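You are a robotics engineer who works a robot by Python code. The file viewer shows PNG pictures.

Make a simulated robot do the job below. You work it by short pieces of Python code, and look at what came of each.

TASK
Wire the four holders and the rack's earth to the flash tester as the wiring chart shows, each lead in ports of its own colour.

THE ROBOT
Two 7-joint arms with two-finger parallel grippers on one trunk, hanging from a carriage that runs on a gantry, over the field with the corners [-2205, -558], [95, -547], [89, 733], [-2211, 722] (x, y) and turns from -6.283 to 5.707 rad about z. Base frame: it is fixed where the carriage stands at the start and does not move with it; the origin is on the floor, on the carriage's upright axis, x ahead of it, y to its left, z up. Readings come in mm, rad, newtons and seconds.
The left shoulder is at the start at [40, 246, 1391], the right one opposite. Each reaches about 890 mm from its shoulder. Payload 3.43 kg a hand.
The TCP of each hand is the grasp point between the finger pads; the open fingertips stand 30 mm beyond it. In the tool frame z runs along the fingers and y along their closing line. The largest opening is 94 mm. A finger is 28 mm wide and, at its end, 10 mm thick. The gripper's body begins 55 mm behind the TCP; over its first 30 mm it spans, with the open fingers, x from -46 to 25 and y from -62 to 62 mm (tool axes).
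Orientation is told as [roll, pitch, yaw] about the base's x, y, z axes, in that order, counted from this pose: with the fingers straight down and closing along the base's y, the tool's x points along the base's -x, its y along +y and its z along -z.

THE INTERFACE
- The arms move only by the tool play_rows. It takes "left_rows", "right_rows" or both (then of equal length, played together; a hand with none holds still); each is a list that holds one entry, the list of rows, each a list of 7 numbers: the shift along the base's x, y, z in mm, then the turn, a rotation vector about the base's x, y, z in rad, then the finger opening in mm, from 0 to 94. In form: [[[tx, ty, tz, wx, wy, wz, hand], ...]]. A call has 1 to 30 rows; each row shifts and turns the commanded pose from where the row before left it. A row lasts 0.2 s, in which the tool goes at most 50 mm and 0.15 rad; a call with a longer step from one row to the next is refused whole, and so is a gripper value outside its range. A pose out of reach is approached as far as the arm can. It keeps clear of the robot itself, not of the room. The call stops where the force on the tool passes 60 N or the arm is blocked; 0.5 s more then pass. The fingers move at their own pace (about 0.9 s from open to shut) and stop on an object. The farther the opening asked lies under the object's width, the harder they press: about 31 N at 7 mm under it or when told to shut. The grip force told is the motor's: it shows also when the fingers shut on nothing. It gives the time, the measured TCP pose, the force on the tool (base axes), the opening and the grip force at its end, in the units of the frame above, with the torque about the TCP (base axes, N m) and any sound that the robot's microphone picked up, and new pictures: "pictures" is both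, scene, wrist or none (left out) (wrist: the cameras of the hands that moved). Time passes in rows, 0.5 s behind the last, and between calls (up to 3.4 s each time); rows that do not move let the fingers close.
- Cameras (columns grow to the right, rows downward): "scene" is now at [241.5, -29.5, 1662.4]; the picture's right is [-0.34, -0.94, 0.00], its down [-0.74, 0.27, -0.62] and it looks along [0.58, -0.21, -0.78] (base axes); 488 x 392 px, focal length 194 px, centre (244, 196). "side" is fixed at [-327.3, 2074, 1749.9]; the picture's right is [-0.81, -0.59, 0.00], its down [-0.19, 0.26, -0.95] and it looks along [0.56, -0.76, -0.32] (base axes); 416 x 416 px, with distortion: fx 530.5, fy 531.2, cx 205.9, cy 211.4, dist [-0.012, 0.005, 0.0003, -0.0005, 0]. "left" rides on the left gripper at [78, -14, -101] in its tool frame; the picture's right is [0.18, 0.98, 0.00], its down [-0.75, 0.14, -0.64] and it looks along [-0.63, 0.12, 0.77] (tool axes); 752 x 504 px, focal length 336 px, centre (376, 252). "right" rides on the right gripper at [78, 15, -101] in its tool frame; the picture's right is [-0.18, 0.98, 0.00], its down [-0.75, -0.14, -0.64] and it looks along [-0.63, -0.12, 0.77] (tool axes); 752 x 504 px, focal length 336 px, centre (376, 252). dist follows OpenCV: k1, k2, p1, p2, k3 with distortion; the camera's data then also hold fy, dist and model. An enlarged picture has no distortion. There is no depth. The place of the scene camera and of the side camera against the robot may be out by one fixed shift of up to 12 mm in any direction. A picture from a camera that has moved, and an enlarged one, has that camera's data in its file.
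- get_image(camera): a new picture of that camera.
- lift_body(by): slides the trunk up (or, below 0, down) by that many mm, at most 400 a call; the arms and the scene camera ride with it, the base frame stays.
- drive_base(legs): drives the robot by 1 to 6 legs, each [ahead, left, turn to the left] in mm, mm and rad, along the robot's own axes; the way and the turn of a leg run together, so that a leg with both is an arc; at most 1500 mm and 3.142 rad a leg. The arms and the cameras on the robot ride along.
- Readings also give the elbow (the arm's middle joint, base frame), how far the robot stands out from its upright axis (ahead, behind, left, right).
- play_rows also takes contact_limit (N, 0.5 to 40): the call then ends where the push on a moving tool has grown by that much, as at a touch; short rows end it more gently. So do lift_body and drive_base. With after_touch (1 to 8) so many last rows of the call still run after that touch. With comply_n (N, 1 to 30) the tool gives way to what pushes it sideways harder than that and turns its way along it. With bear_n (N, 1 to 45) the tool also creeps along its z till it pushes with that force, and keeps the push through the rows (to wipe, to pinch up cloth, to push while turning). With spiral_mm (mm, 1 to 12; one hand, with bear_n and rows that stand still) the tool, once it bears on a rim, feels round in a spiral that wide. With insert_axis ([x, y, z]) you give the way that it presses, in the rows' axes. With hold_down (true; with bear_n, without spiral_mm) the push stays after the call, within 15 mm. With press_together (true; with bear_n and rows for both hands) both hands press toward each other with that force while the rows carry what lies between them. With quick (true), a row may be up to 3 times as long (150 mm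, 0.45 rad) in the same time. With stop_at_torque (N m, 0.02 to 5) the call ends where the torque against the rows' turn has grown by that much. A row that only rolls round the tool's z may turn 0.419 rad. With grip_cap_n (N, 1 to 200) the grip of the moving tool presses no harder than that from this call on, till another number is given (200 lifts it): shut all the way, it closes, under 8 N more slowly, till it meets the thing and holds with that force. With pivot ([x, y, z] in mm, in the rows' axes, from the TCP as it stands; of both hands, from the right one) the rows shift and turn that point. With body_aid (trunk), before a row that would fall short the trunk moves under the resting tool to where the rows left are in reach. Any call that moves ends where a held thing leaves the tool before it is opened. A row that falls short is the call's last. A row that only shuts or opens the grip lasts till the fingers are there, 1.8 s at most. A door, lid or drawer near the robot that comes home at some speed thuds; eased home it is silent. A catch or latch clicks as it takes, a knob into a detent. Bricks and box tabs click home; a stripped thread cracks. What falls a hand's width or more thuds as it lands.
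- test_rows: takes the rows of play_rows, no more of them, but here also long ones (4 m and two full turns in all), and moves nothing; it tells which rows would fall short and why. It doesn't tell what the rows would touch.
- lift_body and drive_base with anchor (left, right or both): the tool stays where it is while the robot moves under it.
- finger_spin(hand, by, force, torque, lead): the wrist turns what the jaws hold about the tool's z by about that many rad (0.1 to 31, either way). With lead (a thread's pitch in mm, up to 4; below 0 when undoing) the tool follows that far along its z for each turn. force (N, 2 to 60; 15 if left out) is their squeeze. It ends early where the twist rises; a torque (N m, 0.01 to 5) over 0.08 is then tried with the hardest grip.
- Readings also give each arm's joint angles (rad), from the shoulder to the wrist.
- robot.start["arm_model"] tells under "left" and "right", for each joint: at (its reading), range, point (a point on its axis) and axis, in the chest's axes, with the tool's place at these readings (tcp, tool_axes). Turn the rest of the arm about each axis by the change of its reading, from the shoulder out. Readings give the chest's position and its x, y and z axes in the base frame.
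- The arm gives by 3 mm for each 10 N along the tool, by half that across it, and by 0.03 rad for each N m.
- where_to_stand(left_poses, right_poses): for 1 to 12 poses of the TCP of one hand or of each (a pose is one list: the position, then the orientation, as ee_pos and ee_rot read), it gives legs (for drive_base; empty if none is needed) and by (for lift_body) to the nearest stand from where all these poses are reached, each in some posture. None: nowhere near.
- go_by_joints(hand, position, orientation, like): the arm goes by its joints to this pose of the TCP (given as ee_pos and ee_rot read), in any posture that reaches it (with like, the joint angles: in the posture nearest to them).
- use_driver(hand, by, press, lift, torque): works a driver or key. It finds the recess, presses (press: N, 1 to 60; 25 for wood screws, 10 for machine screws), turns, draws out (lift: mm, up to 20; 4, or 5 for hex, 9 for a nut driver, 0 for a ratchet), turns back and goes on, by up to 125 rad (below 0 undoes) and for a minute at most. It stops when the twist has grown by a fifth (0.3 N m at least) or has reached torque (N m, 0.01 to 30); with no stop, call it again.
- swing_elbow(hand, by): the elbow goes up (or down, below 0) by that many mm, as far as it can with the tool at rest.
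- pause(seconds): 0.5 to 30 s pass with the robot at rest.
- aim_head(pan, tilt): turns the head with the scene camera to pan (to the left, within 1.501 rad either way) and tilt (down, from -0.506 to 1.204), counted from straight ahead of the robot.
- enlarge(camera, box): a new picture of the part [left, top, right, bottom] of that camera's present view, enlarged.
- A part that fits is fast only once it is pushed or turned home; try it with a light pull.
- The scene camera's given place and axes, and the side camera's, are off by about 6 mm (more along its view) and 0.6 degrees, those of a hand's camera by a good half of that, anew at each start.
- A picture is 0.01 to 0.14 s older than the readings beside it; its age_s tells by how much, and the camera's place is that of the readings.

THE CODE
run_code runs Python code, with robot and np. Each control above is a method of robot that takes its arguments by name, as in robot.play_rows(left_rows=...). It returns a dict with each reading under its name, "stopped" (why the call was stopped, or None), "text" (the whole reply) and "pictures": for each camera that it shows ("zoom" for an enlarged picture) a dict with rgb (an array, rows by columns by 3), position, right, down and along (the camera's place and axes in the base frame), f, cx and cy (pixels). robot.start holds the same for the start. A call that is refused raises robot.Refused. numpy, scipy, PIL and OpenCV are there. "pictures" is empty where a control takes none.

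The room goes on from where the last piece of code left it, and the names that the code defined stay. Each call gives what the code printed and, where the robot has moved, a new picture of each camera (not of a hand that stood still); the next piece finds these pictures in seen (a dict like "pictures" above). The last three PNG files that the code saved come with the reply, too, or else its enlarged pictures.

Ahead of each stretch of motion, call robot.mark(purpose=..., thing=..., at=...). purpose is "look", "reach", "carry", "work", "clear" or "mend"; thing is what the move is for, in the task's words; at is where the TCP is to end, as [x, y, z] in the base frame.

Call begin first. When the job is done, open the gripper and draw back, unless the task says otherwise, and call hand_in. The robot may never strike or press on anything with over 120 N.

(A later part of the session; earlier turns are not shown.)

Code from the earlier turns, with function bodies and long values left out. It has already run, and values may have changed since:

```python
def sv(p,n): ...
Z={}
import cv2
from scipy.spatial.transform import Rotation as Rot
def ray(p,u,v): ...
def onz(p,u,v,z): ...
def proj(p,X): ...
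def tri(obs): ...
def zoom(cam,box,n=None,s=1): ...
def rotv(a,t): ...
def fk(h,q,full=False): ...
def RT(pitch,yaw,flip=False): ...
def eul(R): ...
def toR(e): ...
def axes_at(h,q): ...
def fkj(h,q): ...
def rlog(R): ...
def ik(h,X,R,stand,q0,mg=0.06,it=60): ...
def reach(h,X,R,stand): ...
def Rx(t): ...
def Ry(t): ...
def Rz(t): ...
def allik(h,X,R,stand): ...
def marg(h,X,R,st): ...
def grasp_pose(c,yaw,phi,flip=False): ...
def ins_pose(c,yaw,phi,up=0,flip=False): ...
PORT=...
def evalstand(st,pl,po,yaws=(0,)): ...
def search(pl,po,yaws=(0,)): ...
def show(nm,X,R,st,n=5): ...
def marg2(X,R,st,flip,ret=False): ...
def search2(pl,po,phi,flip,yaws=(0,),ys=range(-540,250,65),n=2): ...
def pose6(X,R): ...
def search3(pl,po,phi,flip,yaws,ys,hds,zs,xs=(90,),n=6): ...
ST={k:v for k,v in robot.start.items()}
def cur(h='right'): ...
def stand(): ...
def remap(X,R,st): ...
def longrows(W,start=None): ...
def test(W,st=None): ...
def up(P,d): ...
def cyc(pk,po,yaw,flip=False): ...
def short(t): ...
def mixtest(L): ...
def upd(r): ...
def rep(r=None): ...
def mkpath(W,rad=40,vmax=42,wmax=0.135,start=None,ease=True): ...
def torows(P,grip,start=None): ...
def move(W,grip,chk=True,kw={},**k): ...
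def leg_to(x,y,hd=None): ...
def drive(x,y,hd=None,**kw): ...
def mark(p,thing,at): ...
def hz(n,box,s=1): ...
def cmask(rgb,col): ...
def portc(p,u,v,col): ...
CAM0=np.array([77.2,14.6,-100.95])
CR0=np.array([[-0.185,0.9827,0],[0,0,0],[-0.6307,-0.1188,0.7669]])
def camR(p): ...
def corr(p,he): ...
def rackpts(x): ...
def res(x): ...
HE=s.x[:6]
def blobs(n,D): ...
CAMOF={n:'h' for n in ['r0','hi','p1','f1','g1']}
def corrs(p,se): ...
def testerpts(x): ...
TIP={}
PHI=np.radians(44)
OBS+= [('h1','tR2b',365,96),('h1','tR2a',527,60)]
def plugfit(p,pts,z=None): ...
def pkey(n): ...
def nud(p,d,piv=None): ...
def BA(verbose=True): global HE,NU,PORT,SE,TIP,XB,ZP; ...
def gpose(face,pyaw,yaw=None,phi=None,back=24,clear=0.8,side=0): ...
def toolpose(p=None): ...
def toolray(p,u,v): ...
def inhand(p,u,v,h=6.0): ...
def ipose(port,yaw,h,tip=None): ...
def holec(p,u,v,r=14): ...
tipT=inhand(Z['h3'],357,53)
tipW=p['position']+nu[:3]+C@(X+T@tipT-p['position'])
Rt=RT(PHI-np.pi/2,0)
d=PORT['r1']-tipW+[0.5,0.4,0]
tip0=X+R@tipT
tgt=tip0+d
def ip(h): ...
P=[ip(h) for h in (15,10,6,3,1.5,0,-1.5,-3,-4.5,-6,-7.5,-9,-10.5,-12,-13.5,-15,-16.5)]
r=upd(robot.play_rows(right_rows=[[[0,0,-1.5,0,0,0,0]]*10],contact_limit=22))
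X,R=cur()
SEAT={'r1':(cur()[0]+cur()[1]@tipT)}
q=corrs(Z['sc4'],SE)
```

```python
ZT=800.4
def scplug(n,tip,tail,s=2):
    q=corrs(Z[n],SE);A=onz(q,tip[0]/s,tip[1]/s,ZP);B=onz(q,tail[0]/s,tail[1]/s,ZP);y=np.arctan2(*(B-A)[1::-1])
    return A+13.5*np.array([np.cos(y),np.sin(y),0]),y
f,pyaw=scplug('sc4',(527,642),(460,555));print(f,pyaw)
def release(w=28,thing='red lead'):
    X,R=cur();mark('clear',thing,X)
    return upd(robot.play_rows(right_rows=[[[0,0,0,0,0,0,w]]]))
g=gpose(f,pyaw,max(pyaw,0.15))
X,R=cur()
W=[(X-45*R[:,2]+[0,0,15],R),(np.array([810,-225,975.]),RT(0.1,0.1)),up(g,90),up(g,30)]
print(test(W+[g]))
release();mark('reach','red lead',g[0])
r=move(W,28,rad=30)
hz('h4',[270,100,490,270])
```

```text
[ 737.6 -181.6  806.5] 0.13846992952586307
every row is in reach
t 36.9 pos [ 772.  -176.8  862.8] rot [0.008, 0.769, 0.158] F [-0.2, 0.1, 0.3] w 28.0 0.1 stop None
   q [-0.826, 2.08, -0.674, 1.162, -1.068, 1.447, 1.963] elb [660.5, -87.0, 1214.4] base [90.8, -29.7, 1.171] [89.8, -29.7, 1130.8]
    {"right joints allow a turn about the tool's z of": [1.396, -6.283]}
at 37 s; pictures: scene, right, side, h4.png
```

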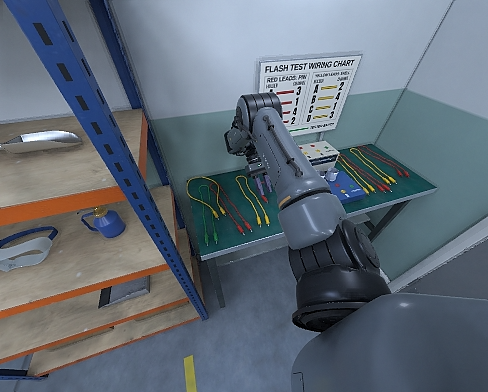

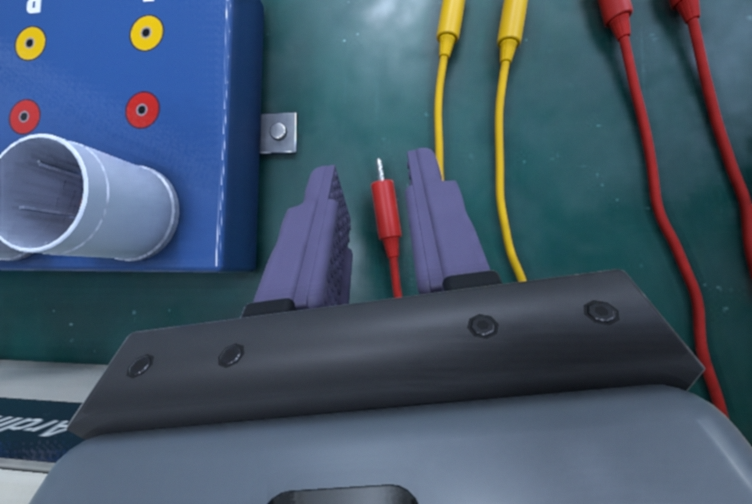

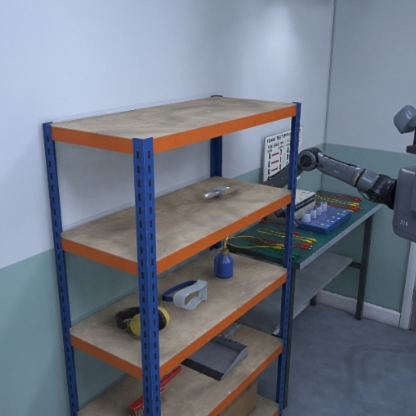

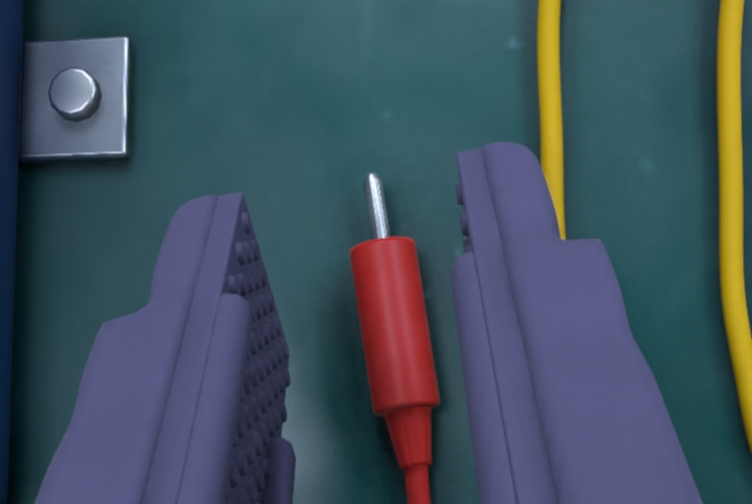

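```python
def hplug(n,tip,fl,fr,bl,br):
    p=corr(Z[n],HE);a=plugfit(p,[tip,fl,fr,bl,br]);f=(a[1]+a[2])/2;b=(a[3]+a[4])/2;y=np.arctan2(*(b-a[0])[1::-1])
    print('pin %.1f body %.1f dia %.1f yaw %.3f'%(np.linalg.norm(f-a[0]),np.linalg.norm(b-f),np.linalg.norm(a[1]-a[2]),y),f)
    return f,y
def grasp(n,f,pyaw,yaw=None,w=24,side=0,thing='red lead',nm='g',back=24,phi=None):
    g=gpose(f,pyaw,yaw,side=side,back=back,phi=phi);mark('reach',thing,g[0])
    X,R=cur();Xe,Re=toolpose(Z[n])
    p=Z[n];Xc=p['position']-camR(p)@CR0@CAM0
    dX=g[0]-Xe;dX[:2]=(g[0]-Xc)[:2]
    g2=(X+dX,g[1]@Re.T@R)
    P=mkpath([up(g2,12),g2],rad=5,vmax=7)
    r=upd(robot.play_rows(right_rows=[torows(P,w)],contact_limit=6));rep(r)
    X,R=cur();print('corner',X+R@[-14,0,30])
    if r['stopped'] and (X+R@[-14,0,30])[2]>ZT+2: return hz(nm,[270,100,490,270])
    r=upd(robot.play_rows(right_rows=[[[0,0,0,0,0,0,0]]]));rep(r)
    p=hz(nm,[300,110,450,260]);X,R=toolpose(p);print('corner',X+R@[-14,0,30]);return p
f,pyaw=hplug('h4',(373,173),(350,249),(415,240),(374,413),(440,404))
grasp('h4',f,pyaw,pyaw+0.02,nm='h5');
```

```text
pin 13.2 body 29.8 dia 11.7 yaw 0.152 [ 740.5 -181.2  806.5]
t 38.6 pos [ 773.9 -176.3  833.3] rot [-0.003, 0.775, 0.167] F [0.1, 0.0, -1.3] w 24.0 0.0 stop None
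   q [-0.941, 2.042, -0.567, 1.121, -1.012, 1.421, 2.019] elb [665.9, -90.3, 1189.3] base [90.8, -29.7, 1.171] [89.7, -29.6, 1130.8]
    {"right joints allow a turn about the tool's z of": [1.396, -6.283]}
corner [ 763.1 -178.2  802.1]
t 39.3 pos [ 773.7 -176.3  833.5] rot [-0.01, 0.768, 0.163] F [0.3, -0.9, 0.4] w 10.8 30.9 stop None
   q [-0.922, 2.039, -0.569, 1.127, -1.025, 1.403, 2.021] elb [668.2, -90.6, 1194.7] base [90.8, -29.7, 1.171] [89.7, -29.7, 1130.8]
    {'left_mean force': [-0.15, 0.08, 0.19], 'right_mean force': [-0.03, 0.11, -0.07], "right joints allow a turn about the tool's z of": [1.396, -6.283]}
corner [ 762.8 -178.5  802.2]
at 39 s; pictures: scene, right, side, h5.png
```

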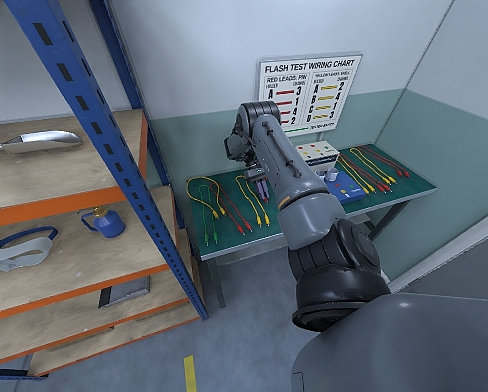

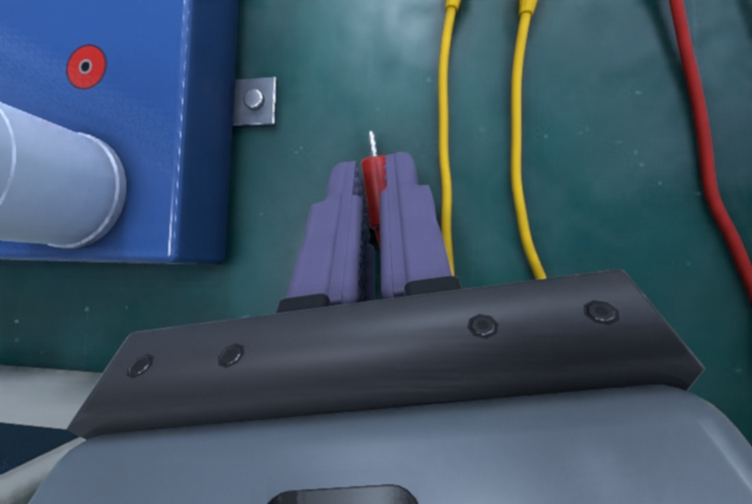

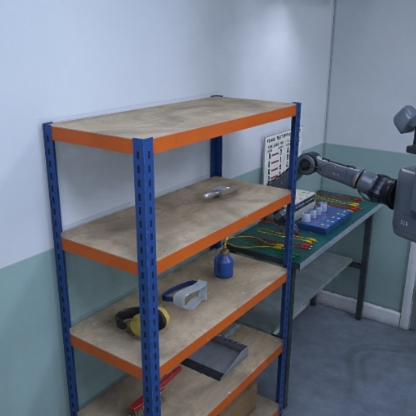

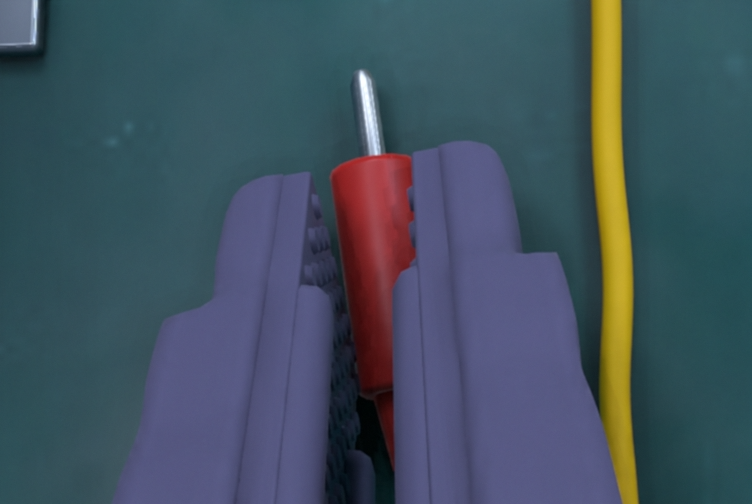

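```python
def settip(n,u,v):
    global tipT,PHIg
    X,R=toolpose(Z[n]);h=ZP-(X+R@[-14,0,30])[2]
    o,d=toolray(Z[n],u,v);upv=R.T@[0,0,1.];t=(h-(o-[-14,0,30])@upv)/(d@upv);tipT=o+t*d
    PHIg=eul(R)[1];print('tipT',tipT,'h',round(h,1),'phi',round(PHIg,3))
def ipose(port,yaw,h):
    R=RT(PHIg-np.pi/2,yaw);return np.array(port)+[0,0,h]-R@tipT,R
def sh(P,d): return (P[0]+np.array(d,float),P[1])
settip('h5',362,69)
X,R=cur();D=np.array([-170,-120,0.]);hov=ipose(PORT['rB'],0,14)
pre=sh(up(hov,75),-D)
W=[(X+[0,0,55],R),(np.array([805,-200,955.]),RT(0.1,0.1)),pre]
print(pre[0],test(W+[sh(hov,-D),sh(up(hov,-30),-D)]))
mark('carry','red lead',up(hov,-28)[0])
r=move(W,0,rad=35)
zoom('scene',[225,130,335,215],'sc5',2);
```

```text
tipT [16.5  0.5 53.5] h 4.3 phi 0.768
[ 850.6 -248.1  973. ] right hand would fall short: row 4, 5 (row 4: joint 2, 5 at its end (1 is at the shoulder); short by 34.0 mm and 0.0 rad; another posture of the arm reaches the last pose; with body_aid the robot looks for a place from which the rows are in reach)
t 42.8 pos [ 850.7 -247.8  971.4] rot [-0.004, -0.795, 0.006] F [0.0, 0.2, 0.0] w 10.8 30.9 stop None
   q [1.564, 2.557, -1.457, 2.009, -0.991, -0.389, 2.068] elb [428.2, -415.0, 1135.3] base [90.8, -29.6, 1.171] [90.1, -29.2, 1129.7]
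    {"right joints allow a turn about the tool's z of": [1.047, -5.061]}
at 43 s; pictures: scene, right, side, sc5.png
```

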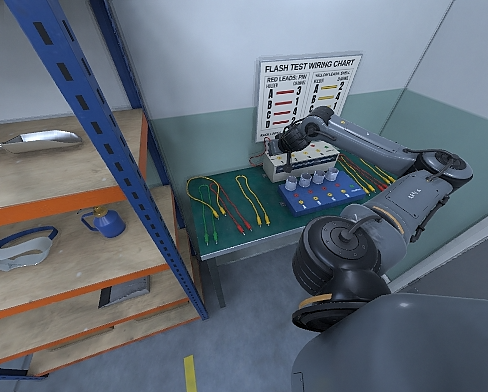

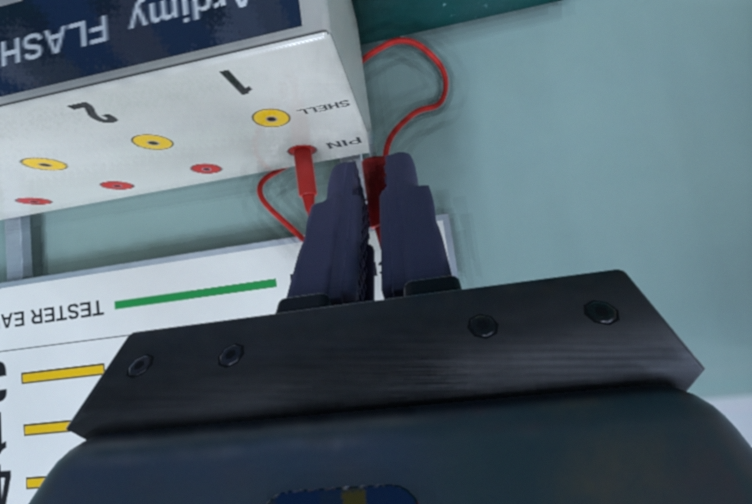

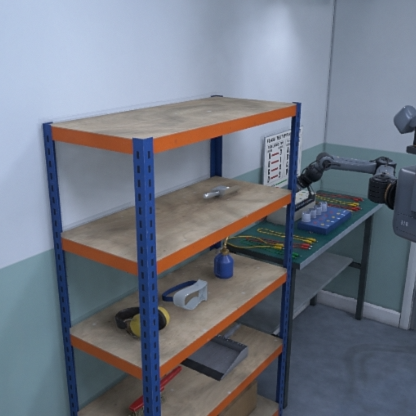

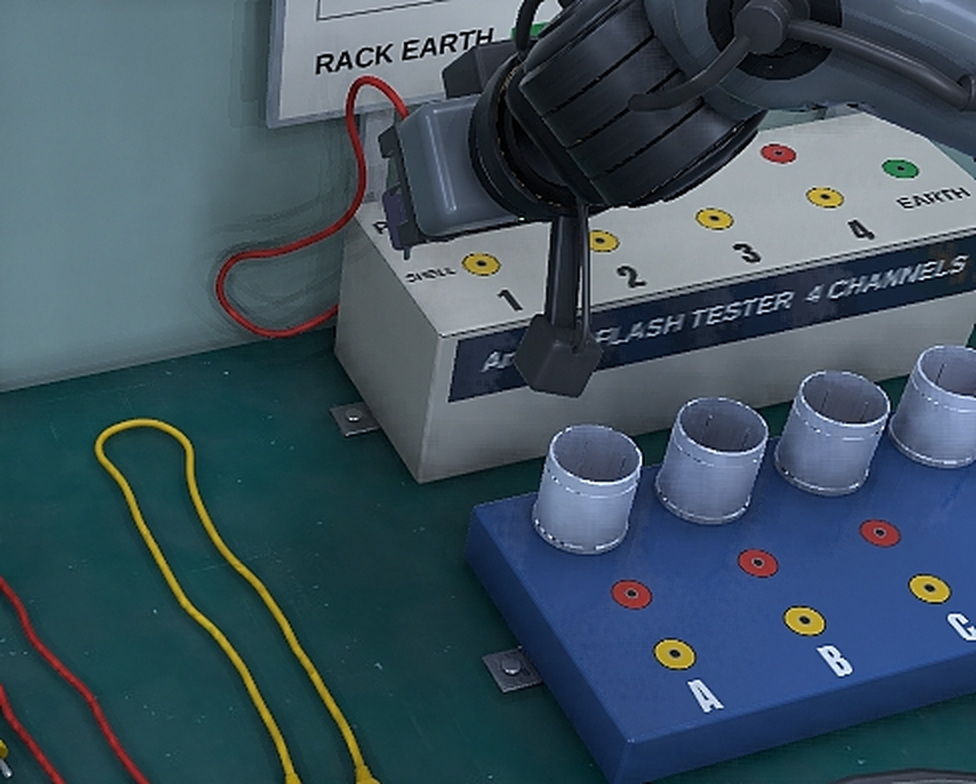

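```python
def after(K):
    s0=stand();X,R=cur();Rd=Rz(K[3]-s0[3]);return Rd@(X-s0[:3])+K[:3],Rd@R
z0=stand()[2]
for K in ([-125,-115,z0,1.17],[-115,-70,z0,1.1],[-100,-30,z0,1.05],[-130,-60,z0,1.1],[-90,20,z0,1.0],[-110,-90,z0,1.17]):
    print(K,after(K)[0],short(test([hov,up(hov,-40),up(hov,60)],K)))
```

```text
[-125, -115, 1129.7, 1.17] [ 635.4 -334.4  971.4] ok
[-115, -70, 1129.7, 1.1] [ 628.2 -342.   971.4] ok
[-100, -30, 1129.7, 1.05] [ 628.7 -338.8  971.4] ok
[-130, -60, 1129.7, 1.1] [ 613.2 -332.   971.4] ok
[-90, 20, 1129.7, 1.0] [ 622.3 -324.8  971.4] ok
[-110, -90, 1129.7, 1.17] [ 650.4 -309.4  971.4] X[1, 2|joint 2, 5 ; 23.0]
at 43 s; pictures: scene, side
```

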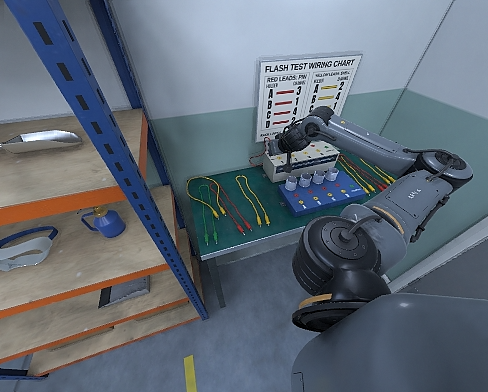

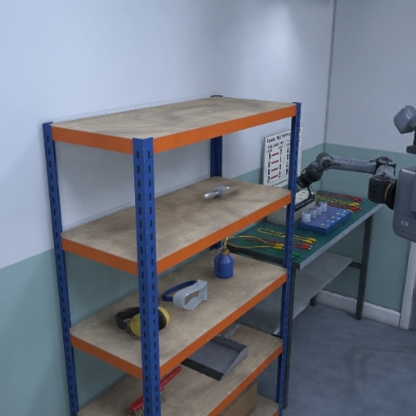

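```python
mark('carry','red lead',up(hov,-28)[0])
r=drive(-100,-30,1.05,contact_limit=5)
if not r['stopped']:
    r=move([up(hov,25),hov],0,rad=15,vmax=30)
    hz('i4',[300,30,450,180]);hz('i4w',[100,0,500,268]);zoom('scene',[215,120,335,215],'sc6',2)
```

```text
t 47.1 pos [ 627.1 -341.9  972.3] rot [-0.003, -0.796, -0.117] F [0.2, 0.3, -0.2] w 10.8 31.2 stop None
   q [1.562, 2.557, -1.456, 2.007, -0.99, -0.386, 2.068] elb [183.6, -455.0, 1136.1] base [-99.7, -32.0, 1.053] [-100.1, -32.0, 1130.7]
t 48.5 pos [ 681.8 -367.2  897.9] rot [0.0, -0.806, -0.001] F [1.4, 0.5, 0.8] w 10.8 31.1 stop None
   q [1.656, 2.475, -1.702, 1.737, -0.71, -0.283, 1.737] elb [213.9, -445.9, 1105.3] base [-99.7, -32.0, 1.053] [-100.2, -31.8, 1130.7]
    {"right joints allow a turn about the tool's z of": [1.92, -5.934]}
at 49 s; pictures: scene, right, left, side, i4.png, i4w.png, sc6.png
```

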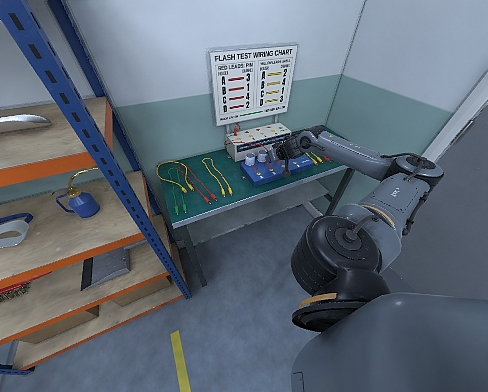

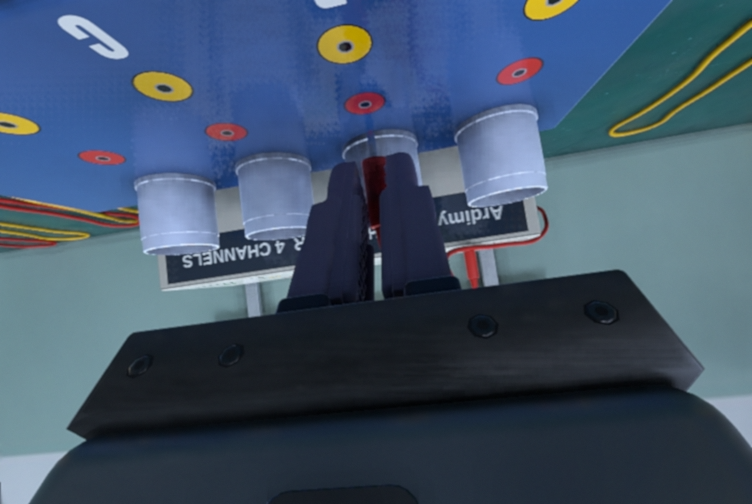

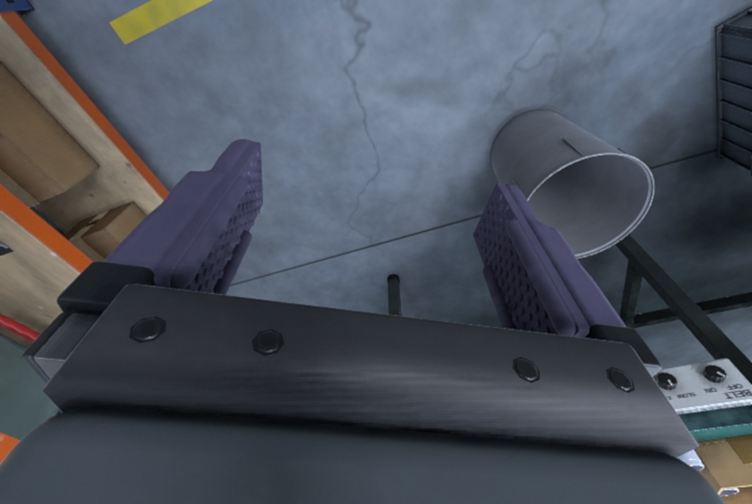

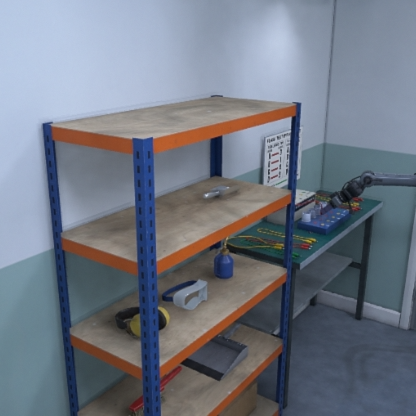

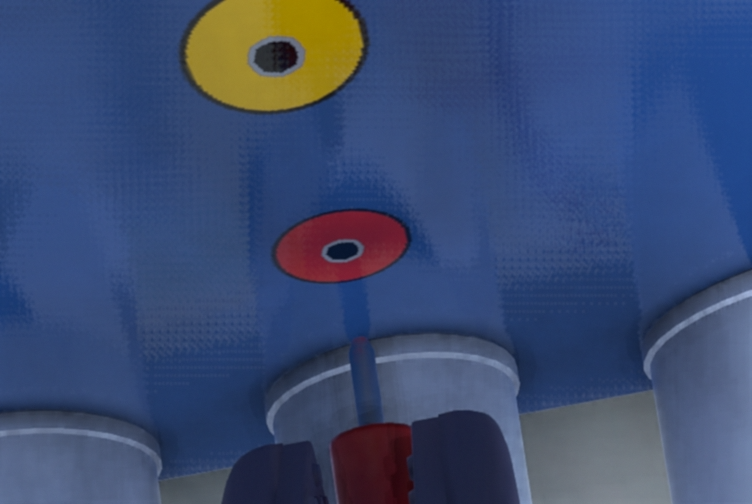

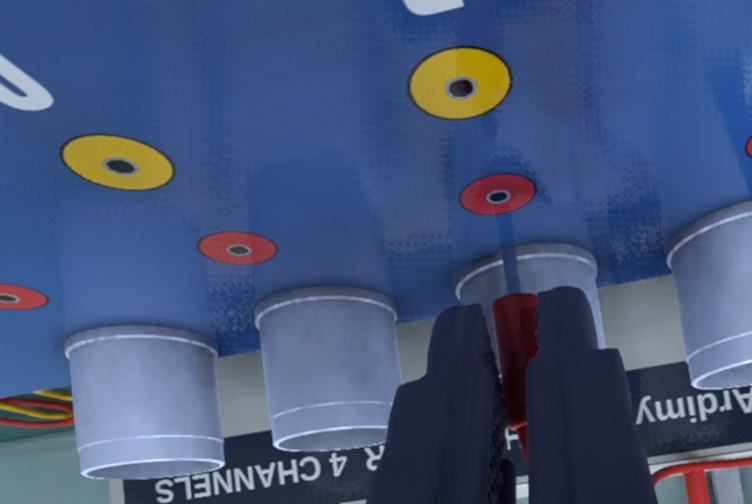

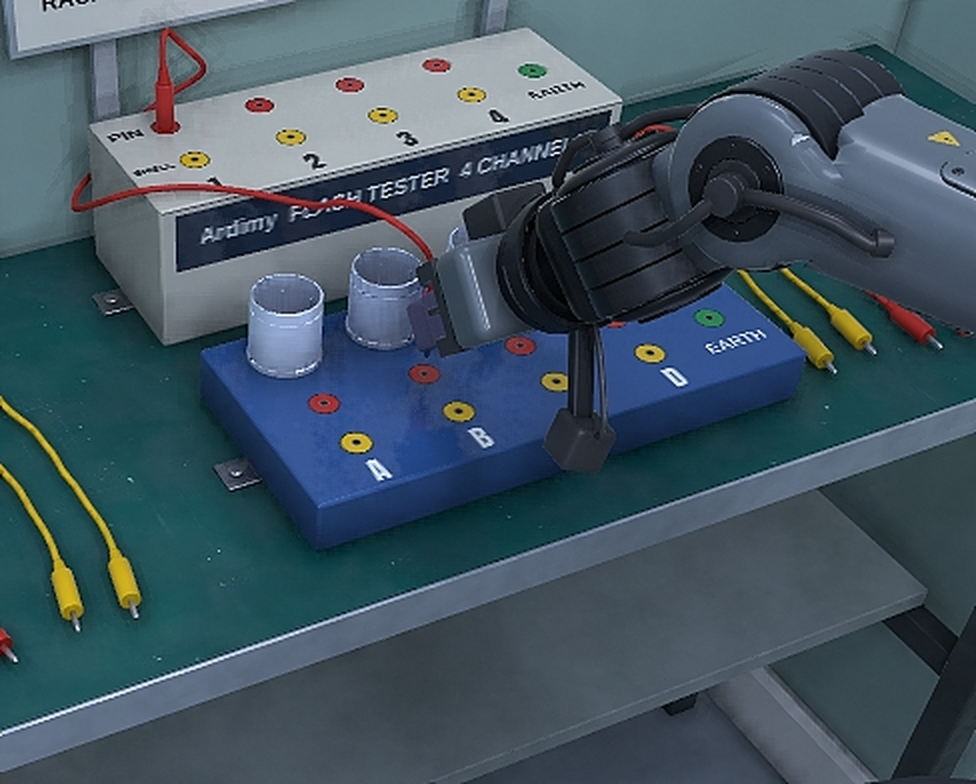

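```python
def addholes(n,keys,show=True):
    CAMOF[n]='h';p=corr(Z[n],HE)
    for k in keys:
        u,v=proj(p,PORT[k]);
        if not(8<u<744 and 8<v<496): continue
        try:
            c=portc(Z[n],u,v,k[0]);rr=int(3.6*p['f']/np.linalg.norm(PORT[k]-p['position']))
            # ellipse centre, corrected for perspective
            th=np.linspace(0,2*np.pi,60,endpoint=False);E=proj(p,PORT[k]+9.5*np.c_[np.cos(th),np.sin(th),0*th]);M=cv2.moments(E.astype(np.float32))
            c=c-(np.array([M['m10'],M['m01']])/M['m00']-[u,v])
        except Exception as e: print(k,'fail');continue
        e=(c-[u,v])*np.linalg.norm(PORT[k]-p['position'])/p['f']
        if show: print(n,k,c,'off mm',e)
        if np.linalg.norm(e)<3: OBS.append((n,k,*c))
def tipworld(n):
    p=Z[n];T=camR(p)@CR0;X=p['position']-T@CAM0;nu=NU[n];C=Rot.from_rotvec(nu[3:]/1000).as_matrix()
    return p['position']+nu[:3]+C@(X+T@tipT-p['position'])
addholes('i4w',['rB','yB','yC','rC']);addholes('i4',['rB'])
s=BA()
print(holec(Z['i4'],342,251,25),'tip px',(lambda p:proj(corr(p,HE),p['position']+camR(p)@CR0@(tipT-CAM0)))(Z['i4']))
print(PORT['rB']-tipworld('i4w'),PORT['rB']-tipworld('i4'))
```

```text
i4w rB [497.8 195.6] off mm [0.9 0.3]
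i4w yB [460.5  86.5] off mm [1.  0.7]
i4w yC [120.4 164.7] off mm [2.4 0.7]
i4w rC [238.4 249. ] off mm [1.7 0.3]
i4 rB [341.9 248.8] off mm [0.9 0.3]
hand [-6.6, -1.6, 3.1, -2.3, -2.1, 5.8] +- [0.5, 0.5, 0.7, 1.6, 1.6, 1.6]
scene [1.4, -0.2, 0.4, -0.8, -0.5, -9.7, -0.3, -1.2, 0.7] +- [4.6, 4.4, 4.3, 3.2, 2.9, 2.1, 4.4, 4.5, 4.2]
rack [707.8, -299.4, 834.9, 3.3, 68.1, 40.0, 25.1, 260.2] +- [0.6, 0.6, 0.5, 2.0, 0.1, 0.1, 0.3, 0.4]
tester [936.9, -298.4, 899.2, 3.4, 68.0, 46.1, 34.2, 260.2] +- [0.9, 0.7, 0.8, 2.5, 0.2, 0.2, 0.5, 0.7]
zplug [806.5] +- [0.4]
rms {'L': 0.42, 'f1': 0.18, 'g1': 0.27, 'h1': 0.25, 'hi': 0.32, 'i1': 0.13, 'i1w': 0.21, 'i4': 0.11, 'i4w': 0.22, 'k0': 0.22, 'p1': 0.23, 'p2': 0.17, 'r0': 0.19, 'sc1': 0.31, 'sc2': 0.21, 't0': 0.21} rest [-0.1 -0.3  0.1 -0.  -0.  -0.4 -0.   0.1 -0.1 -0.   0.2]
nuis {'t0': [-0.1, 0.0, -0.0, 0.0, 0.8, 0.1], 'p1': [0.2, -0.2, -1.1, 0.3, -0.4, 0.7], 'p2': [0.0, -0.0, 0.3, -0.9, 0.7, 0.5], 'hi': [0.1, -0.0, -0.2, 0.5, -0.9, -2.4], 'i1': [0.2, 0.4, 0.3, 0.3, -0.6, 0.6], 'i1w': [0.3, 0.3, -0.1, -0.0, -0.4, 0.7], 'i4w': [-1.0, -0.4, 0.1, 0.2, -0.1, -1.3], 'r0': [-0.2, 0.0, 0.0, -0.2, 0.8, 0.1], 'sc1': [0.1, -0.0, 0.1, -0.3, -1.0, 0.1], 'sc2': [0.0, 0.0, -0.0, 0.1, 0.3, 0.1]}
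(array([342.6, 251. ]), 405) tip px [361.8 336.5]
[  0.9  -1.1 -13. ] [  0.9  -1.1 -13. ]
at 49 s; pictures: none, as the robot has not moved
```

```python
def insert(port,n,yaw,thing,bias=(0.3,0.2),nm='ins'):
    global tgt
    X,R=cur();Xe,Re=toolpose(Z[n]);Rt=RT(PHIg-np.pi/2,yaw)@Re.T@R
    d=PORT[port]-tipworld(n)+[bias[0],bias[1],0];tgt=X+R@tipT+d;h0=-d[2]
    hs=[h for h in (26,21,16,11,7) if h<h0-2.5]+[4,2,0,-2,-4,-6,-8,-10,-12,-13.5,-15,-16.5,-18,-19.5,-21,-22.5,-24]
    P=[(tgt+[0,0,h]-Rt@tipT,Rt) for h in hs]
    mark('work',thing,tgt+[0,0,-14]-Rt@tipT)
    r=upd(robot.play_rows(right_rows=[torows(P,0)],contact_limit=20));rep(r)
    X,R=cur();print('tip-port',X+R@tipT-tgt,'heard',r.get('heard'));SEAT[port]=X+R@tipT
    hz(nm,[310,100,430,190]);return r
r=insert('rB','i4',0,'red lead')
```

```text
t 53.0 pos [ 683.9 -366.4  868.6] rot [0.003, -0.817, 0.002] F [1.2, 1.3, 1.5] w 10.8 30.8 stop stopped in row 18 (right hand): the force on the tool changed by as much as was asked; the commanded pose now lies on the row's line, as far along as the tool got
   q [1.691, 2.475, -1.791, 1.714, -0.625, -0.288, 1.689] elb [213.3, -448.5, 1091.5] base [-99.6, -32.0, 1.053] [-99.7, -31.7, 1130.6]
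    {"right joints allow a turn about the tool's z of": [1.745, -5.934], 'heard': 'snap', 'stopped in row 18 (right hand)': "the force on the tool changed by as much as was asked; the commanded pose now lies on the row's line, as far along as the tool got"}
tip-port [  1.4   1.9 -16. ] heard snap
at 53 s; pictures: scene, right, side, ins.png
```

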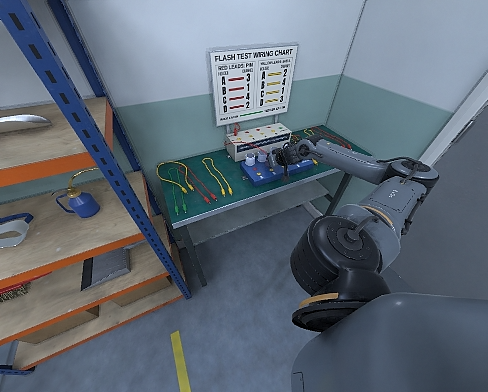

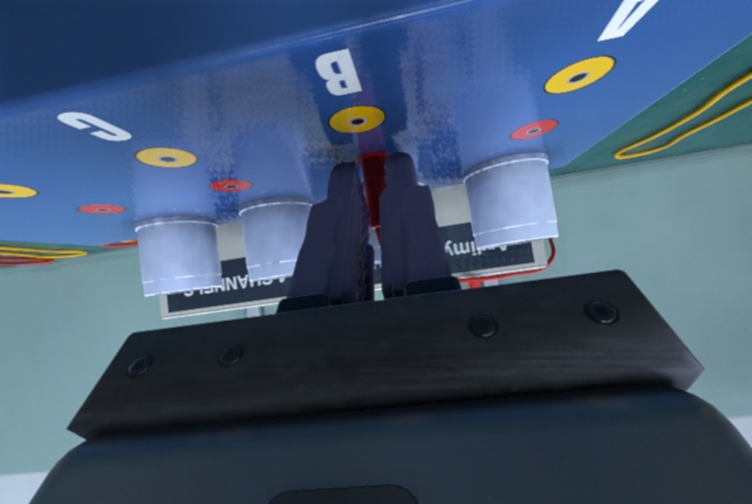

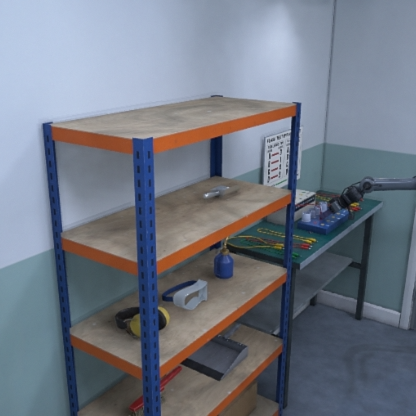

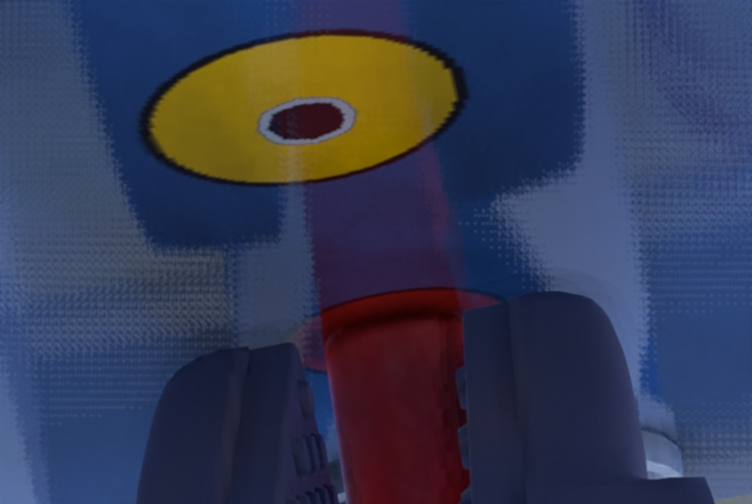

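```python
def face(k,yaw): return TIP['t'+k]+13.5*np.array([np.cos(yaw),np.sin(yaw),0])
gb=gpose(face('R1b',0.19),0.19);ga=gpose(face('R1a',0.19),0.19)
X,R=cur();ret=(X-45*R[:,2]+[0,0,20],R);z0=stand()[2]
def icyc(port,yaw): i=ipose(PORT[port],yaw,0);return [up(i,80),up(i,-22),(i[0]-45*i[1][:,2]+[0,0,20],i[1])]
def gcyc(g): return [up(g,90),g,up(g,70)]
for K in ([40,0,z0,1.05],[70,0,z0,1.05],[90,-30,z0,1.05],[60,-50,z0,1.05],[90,30,z0,0.95],[20,-30,z0,1.17]):
    print(K,mixtest([(ret,stand())]+[(p,K) for p in gcyc(gb)+icyc('r2',0)+gcyc(ga)+icyc('rD',0)]))
```

```text
[40, 0, 1130.6, 1.05] X[11, 12, 13|joint 2, 5 ; 151.0]
[70, 0, 1130.6, 1.05] X[11, 12, 13|joint 2, 5 ; 185.0]
[90, -30, 1130.6, 1.05] X[11, 12, 13|joint 2, 5 ; 192.0]
[60, -50, 1130.6, 1.05] X[11, 12, 13|joint 2, 5 ; 155.0]
[90, 30, 1130.6, 0.95] X[11, 12, 13|joint 2, 5 ; 160.0]
[20, -30, 1130.6, 1.17] X[11, 12, 13|joint 2, 5 ; 185.0]
at 53 s; pictures: scene, side
```

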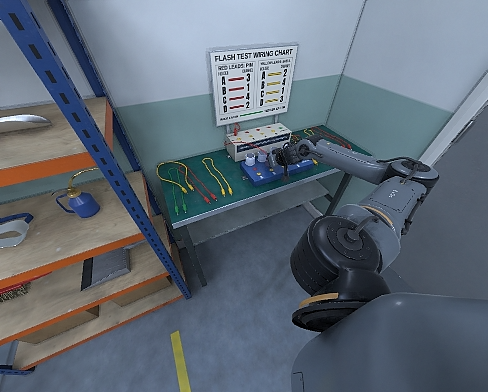

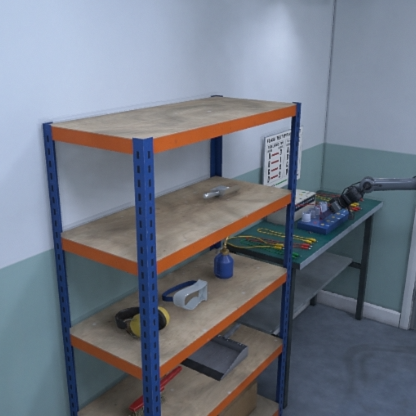

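```python
K=[30,-20,z0,1.05];s0=stand()
def before(P,K): # pose now that becomes P after the drive to K
    return remap(P[0],P[1],K)
hv=up(gb,75);pre=before(hv,K)
mid=(np.array([610,-260,965.]),RT(-0.1,0.05))
print(mixtest([(ret,s0),(mid,s0)]+[(p,K) for p in [hv,gb,up(gb,70)]+icyc('r2',0)+gcyc(ga)]))
print([ (K2,mixtest([(ret,s0),(mid,s0)]+[(p,K) for p in gcyc(ga)]+[(p,K2) for p in icyc('rD',0)])) for K2 in ([-40,-60,z0,0.65],[-80,-160,z0,0.8])])
```

```text
ok
[([-40, -60, 1130.6, 0.65], 'ok'), ([-80, -160, 1130.6, 0.8], 'ok')]
at 53 s; pictures: scene, side
```

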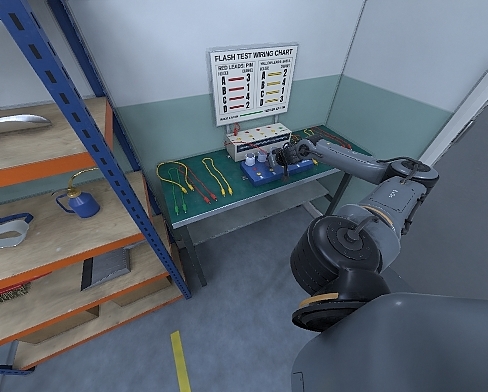

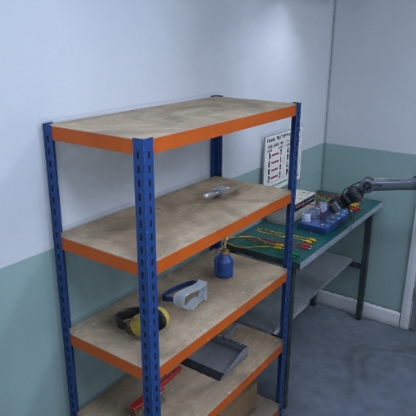

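```python
hv=up(gb,55);pre=before(hv,K)
release();mark('reach','red lead',gb[0])
r=move([ret,mid,pre],26,rad=35)
r=drive(K[0],K[1],K[3])
hz('h6',[270,100,490,270]);zoom('scene',[215,120,335,215],'sc7',2);
```

```text
t 57.2 pos [531.6 -72.  886.9] rot [-0.002, 0.77, 0.196] F [0.0, -0.1, 0.4] w 25.7 0.1 stop None
   q [-0.803, 2.271, -0.244, 1.384, -1.227, 1.318, 2.183] elb [448.7, -99.2, 1256.1] base [-99.7, -32.0, 1.053] [-100.5, -31.6, 1129.5]
    {"right joints allow a turn about the tool's z of": [0.873, -6.283]}
t 58.9 pos [663.  -63.3 887.3] rot [0.0, 0.768, 0.19] F [0.6, -0.7, 0.4] w 25.7 0.0 stop None
   q [-0.803, 2.271, -0.243, 1.382, -1.227, 1.316, 2.183] elb [576.9, -89.6, 1258.7] base [30.2, -17.8, 1.05] [29.8, -18.6, 1128.9]
at 59 s; pictures: scene, right, left, side, h6.png, sc7.png
```

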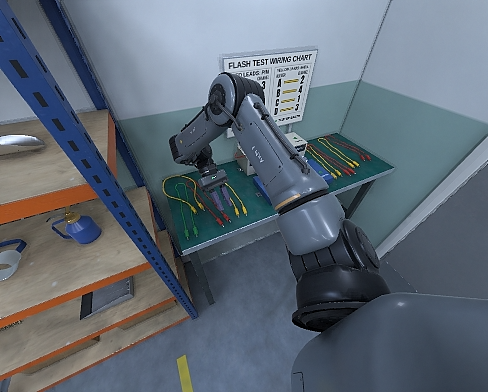

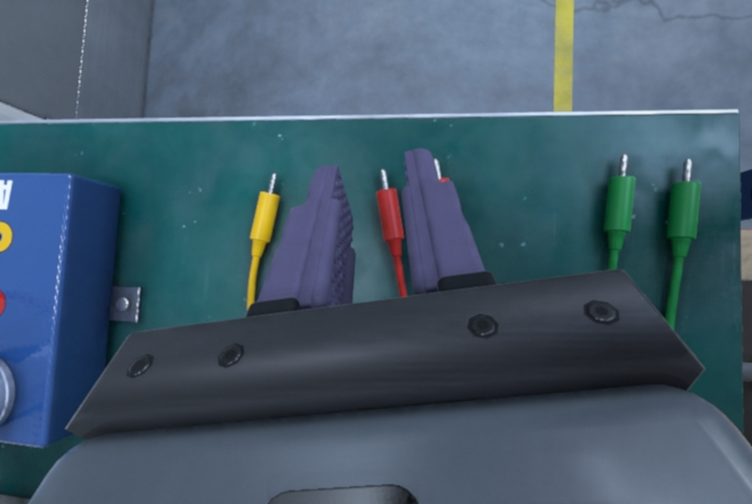

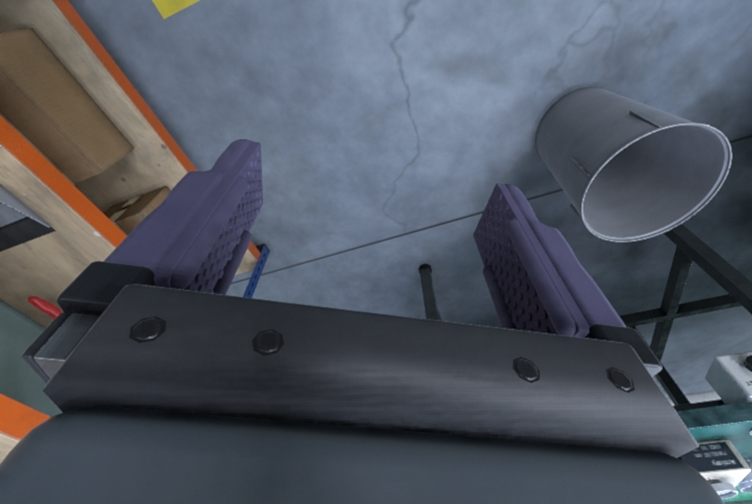

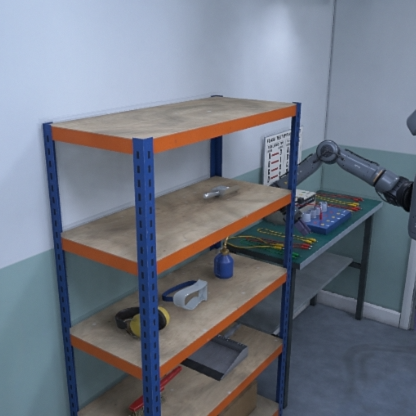

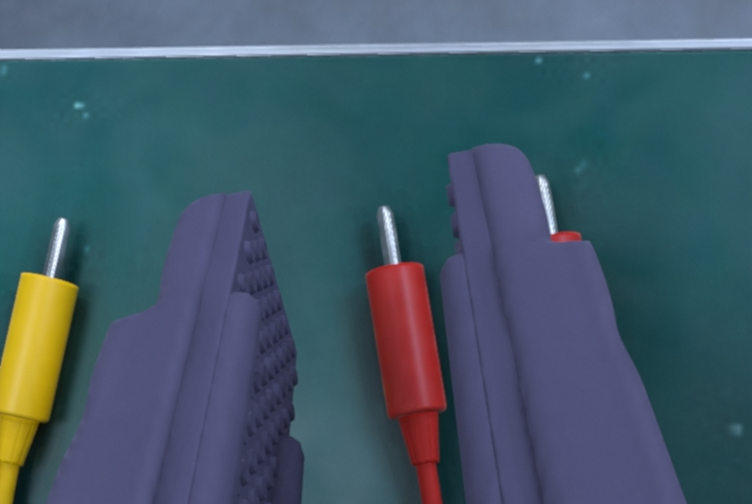

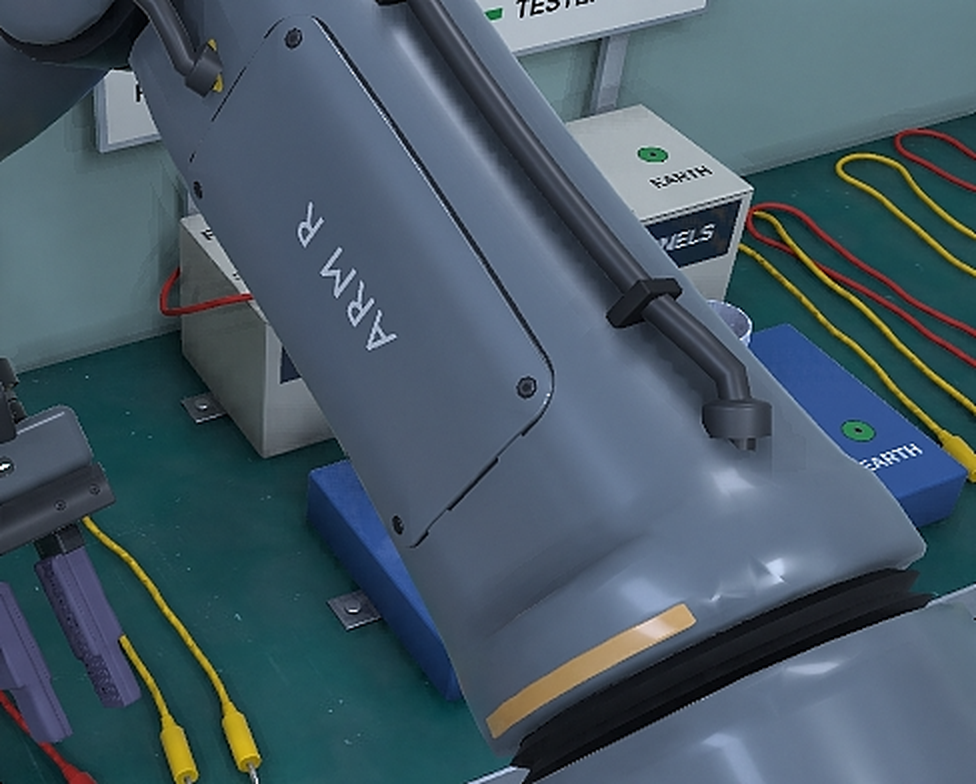

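```python
def grasp(n,f,pyaw,yaw=None,w=23,side=0,thing='red lead',nm='g',back=25,phi=None,clear=0.2):
    g=gpose(f,pyaw,yaw,side=side,back=back,phi=phi,clear=clear);mark('reach',thing,g[0])
    X,R=cur();Xe,Re=toolpose(Z[n])
    p=Z[n];Xc=p['position']-camR(p)@CR0@CAM0
    dX=g[0]-Xe;dX[:2]=(g[0]-Xc)[:2]
    g2=(X+dX,g[1]@Re.T@R)
    P=mkpath([up(g2,15),up(g2,3)],rad=5,vmax=12,ease=False)+[up(g2,1.2),g2]
    r=upd(robot.play_rows(right_rows=[torows(P,w)],contact_limit=6));rep(r)
    X,R=cur();print('corner',X+R@[-14,0,30])
    if r['stopped'] and (X+R@[-14,0,30])[2]>ZT+2: return hz(nm,[270,100,490,270])
    r=upd(robot.play_rows(right_rows=[[[0,0,0,0,0,0,0]]]));rep(r)
    p=hz(nm,[300,110,450,260]);X,R=toolpose(p);print('corner',X+R@[-14,0,30]);return p
f,pyaw=hplug('h6',(384,206),(365,274),(424,266),(388,416),(447,408))
grasp('h6',f,pyaw,side=-0.5,nm='h7');
```

```text
pin 13.6 body 29.7 dia 12.2 yaw 0.206 [629.5 -70.4 806.5]
t 61.8 pos [664.1 -61.6 830.8] rot [-0.001, 0.774, 0.208] F [-1.7, 0.4, 2.2] w 22.6 0.2 stop None
   q [-0.974, 2.208, -0.113, 1.318, -1.141, 1.253, 2.248] elb [591.7, -85.9, 1215.8] base [30.6, -17.8, 1.05] [29.3, -18.5, 1129.0]
    {"right joints allow a turn about the tool's z of": [0.873, -6.283]}
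corner [653.4 -63.9 799.6]
t 62.5 pos [664.2 -61.6 830.8] rot [-0.001, 0.774, 0.208] F [-0.1, -0.8, -0.2] w 10.7 30.3 stop None
   q [-0.974, 2.21, -0.115, 1.316, -1.141, 1.255, 2.248] elb [589.0, -84.6, 1216.2] base [30.6, -17.8, 1.05] [29.3, -18.5, 1128.9]
    {'left_mean force': [0.01, 0.03, -0.05], 'right_mean force': [-0.57, -0.19, 0.68], "right joints allow a turn about the tool's z of": [0.873, -6.283]}
corner [653.4 -63.3 799.8]
at 63 s; pictures: scene, right, side, h7.png
```

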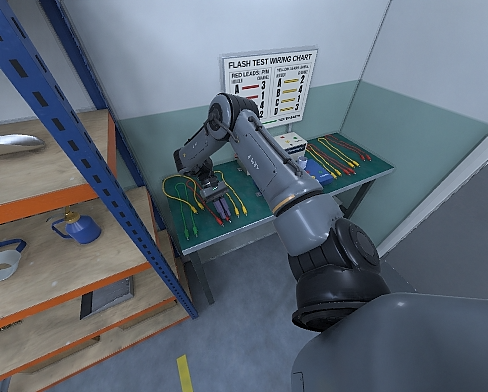

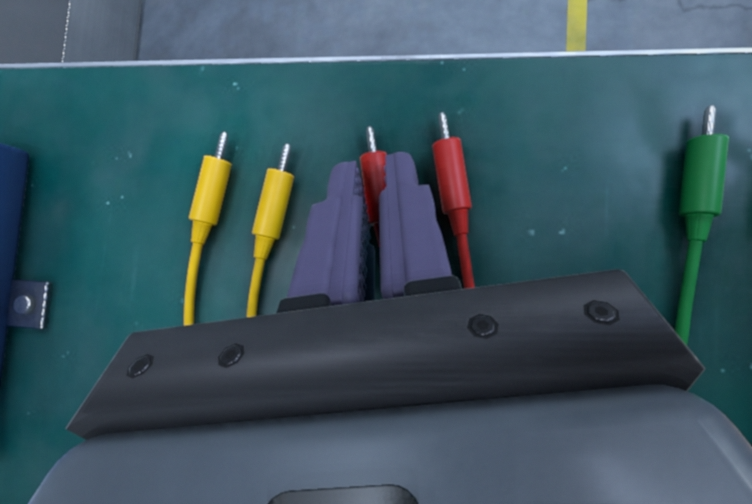

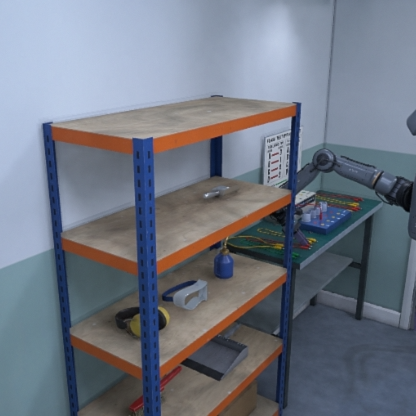

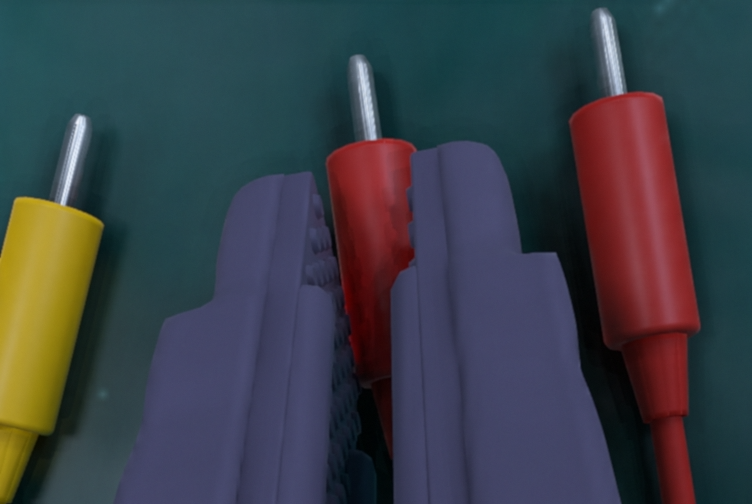

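```python
def settip(n,u,v):
    global tipT,PHIg
    X,R=toolpose(Z[n]);h=min(6.0,ZP-(X+R@[-14,0,30])[2])
    o,d=toolray(Z[n],u,v);upv=R.T@[0,0,1.];t=(h-(o-[-14,0,30])@upv)/(d@upv);tipT=o+t*d
    PHIg=eul(R)[1];print('tipT',tipT,'h',round(h,1),'phi',round(PHIg,3))
settip('h7',358,54)
X,R=cur();hov=ipose(PORT['r2'],0,14)
W=[(X+[5,-3,60],R),(np.array([760,-190,975.]),RT(0.15,0.1)),sh(hov,[-35,25,50]),up(hov,25),hov]
print(test(W+[up(hov,-36)]))
mark('carry','red lead',up(hov,-28)[0])
r=move(W,0,rad=35)
hz('i5',[300,30,450,180]);hz('i5w',[150,0,550,268]);zoom('scene',[175,120,335,245],'sc8',2);
```

```text
tipT [18.5  0.3 53.3] h 6.0 phi 0.774
every row is in reach
t 66.2 pos [ 910.9 -367.1  964.3] rot [0.0, -0.799, -0.002] F [-0.2, 0.1, 0.5] w 10.4 30.7 stop None
   q [0.857, 2.203, -1.515, 1.382, -0.354, 0.106, 2.162] elb [448.6, -368.2, 1245.6] base [30.6, -17.8, 1.05] [28.5, -18.9, 1131.8]
    {"right joints allow a turn about the tool's z of": [2.094, -6.283]}
at 66 s; pictures: scene, right, side, i5.png, i5w.png, sc8.png
```

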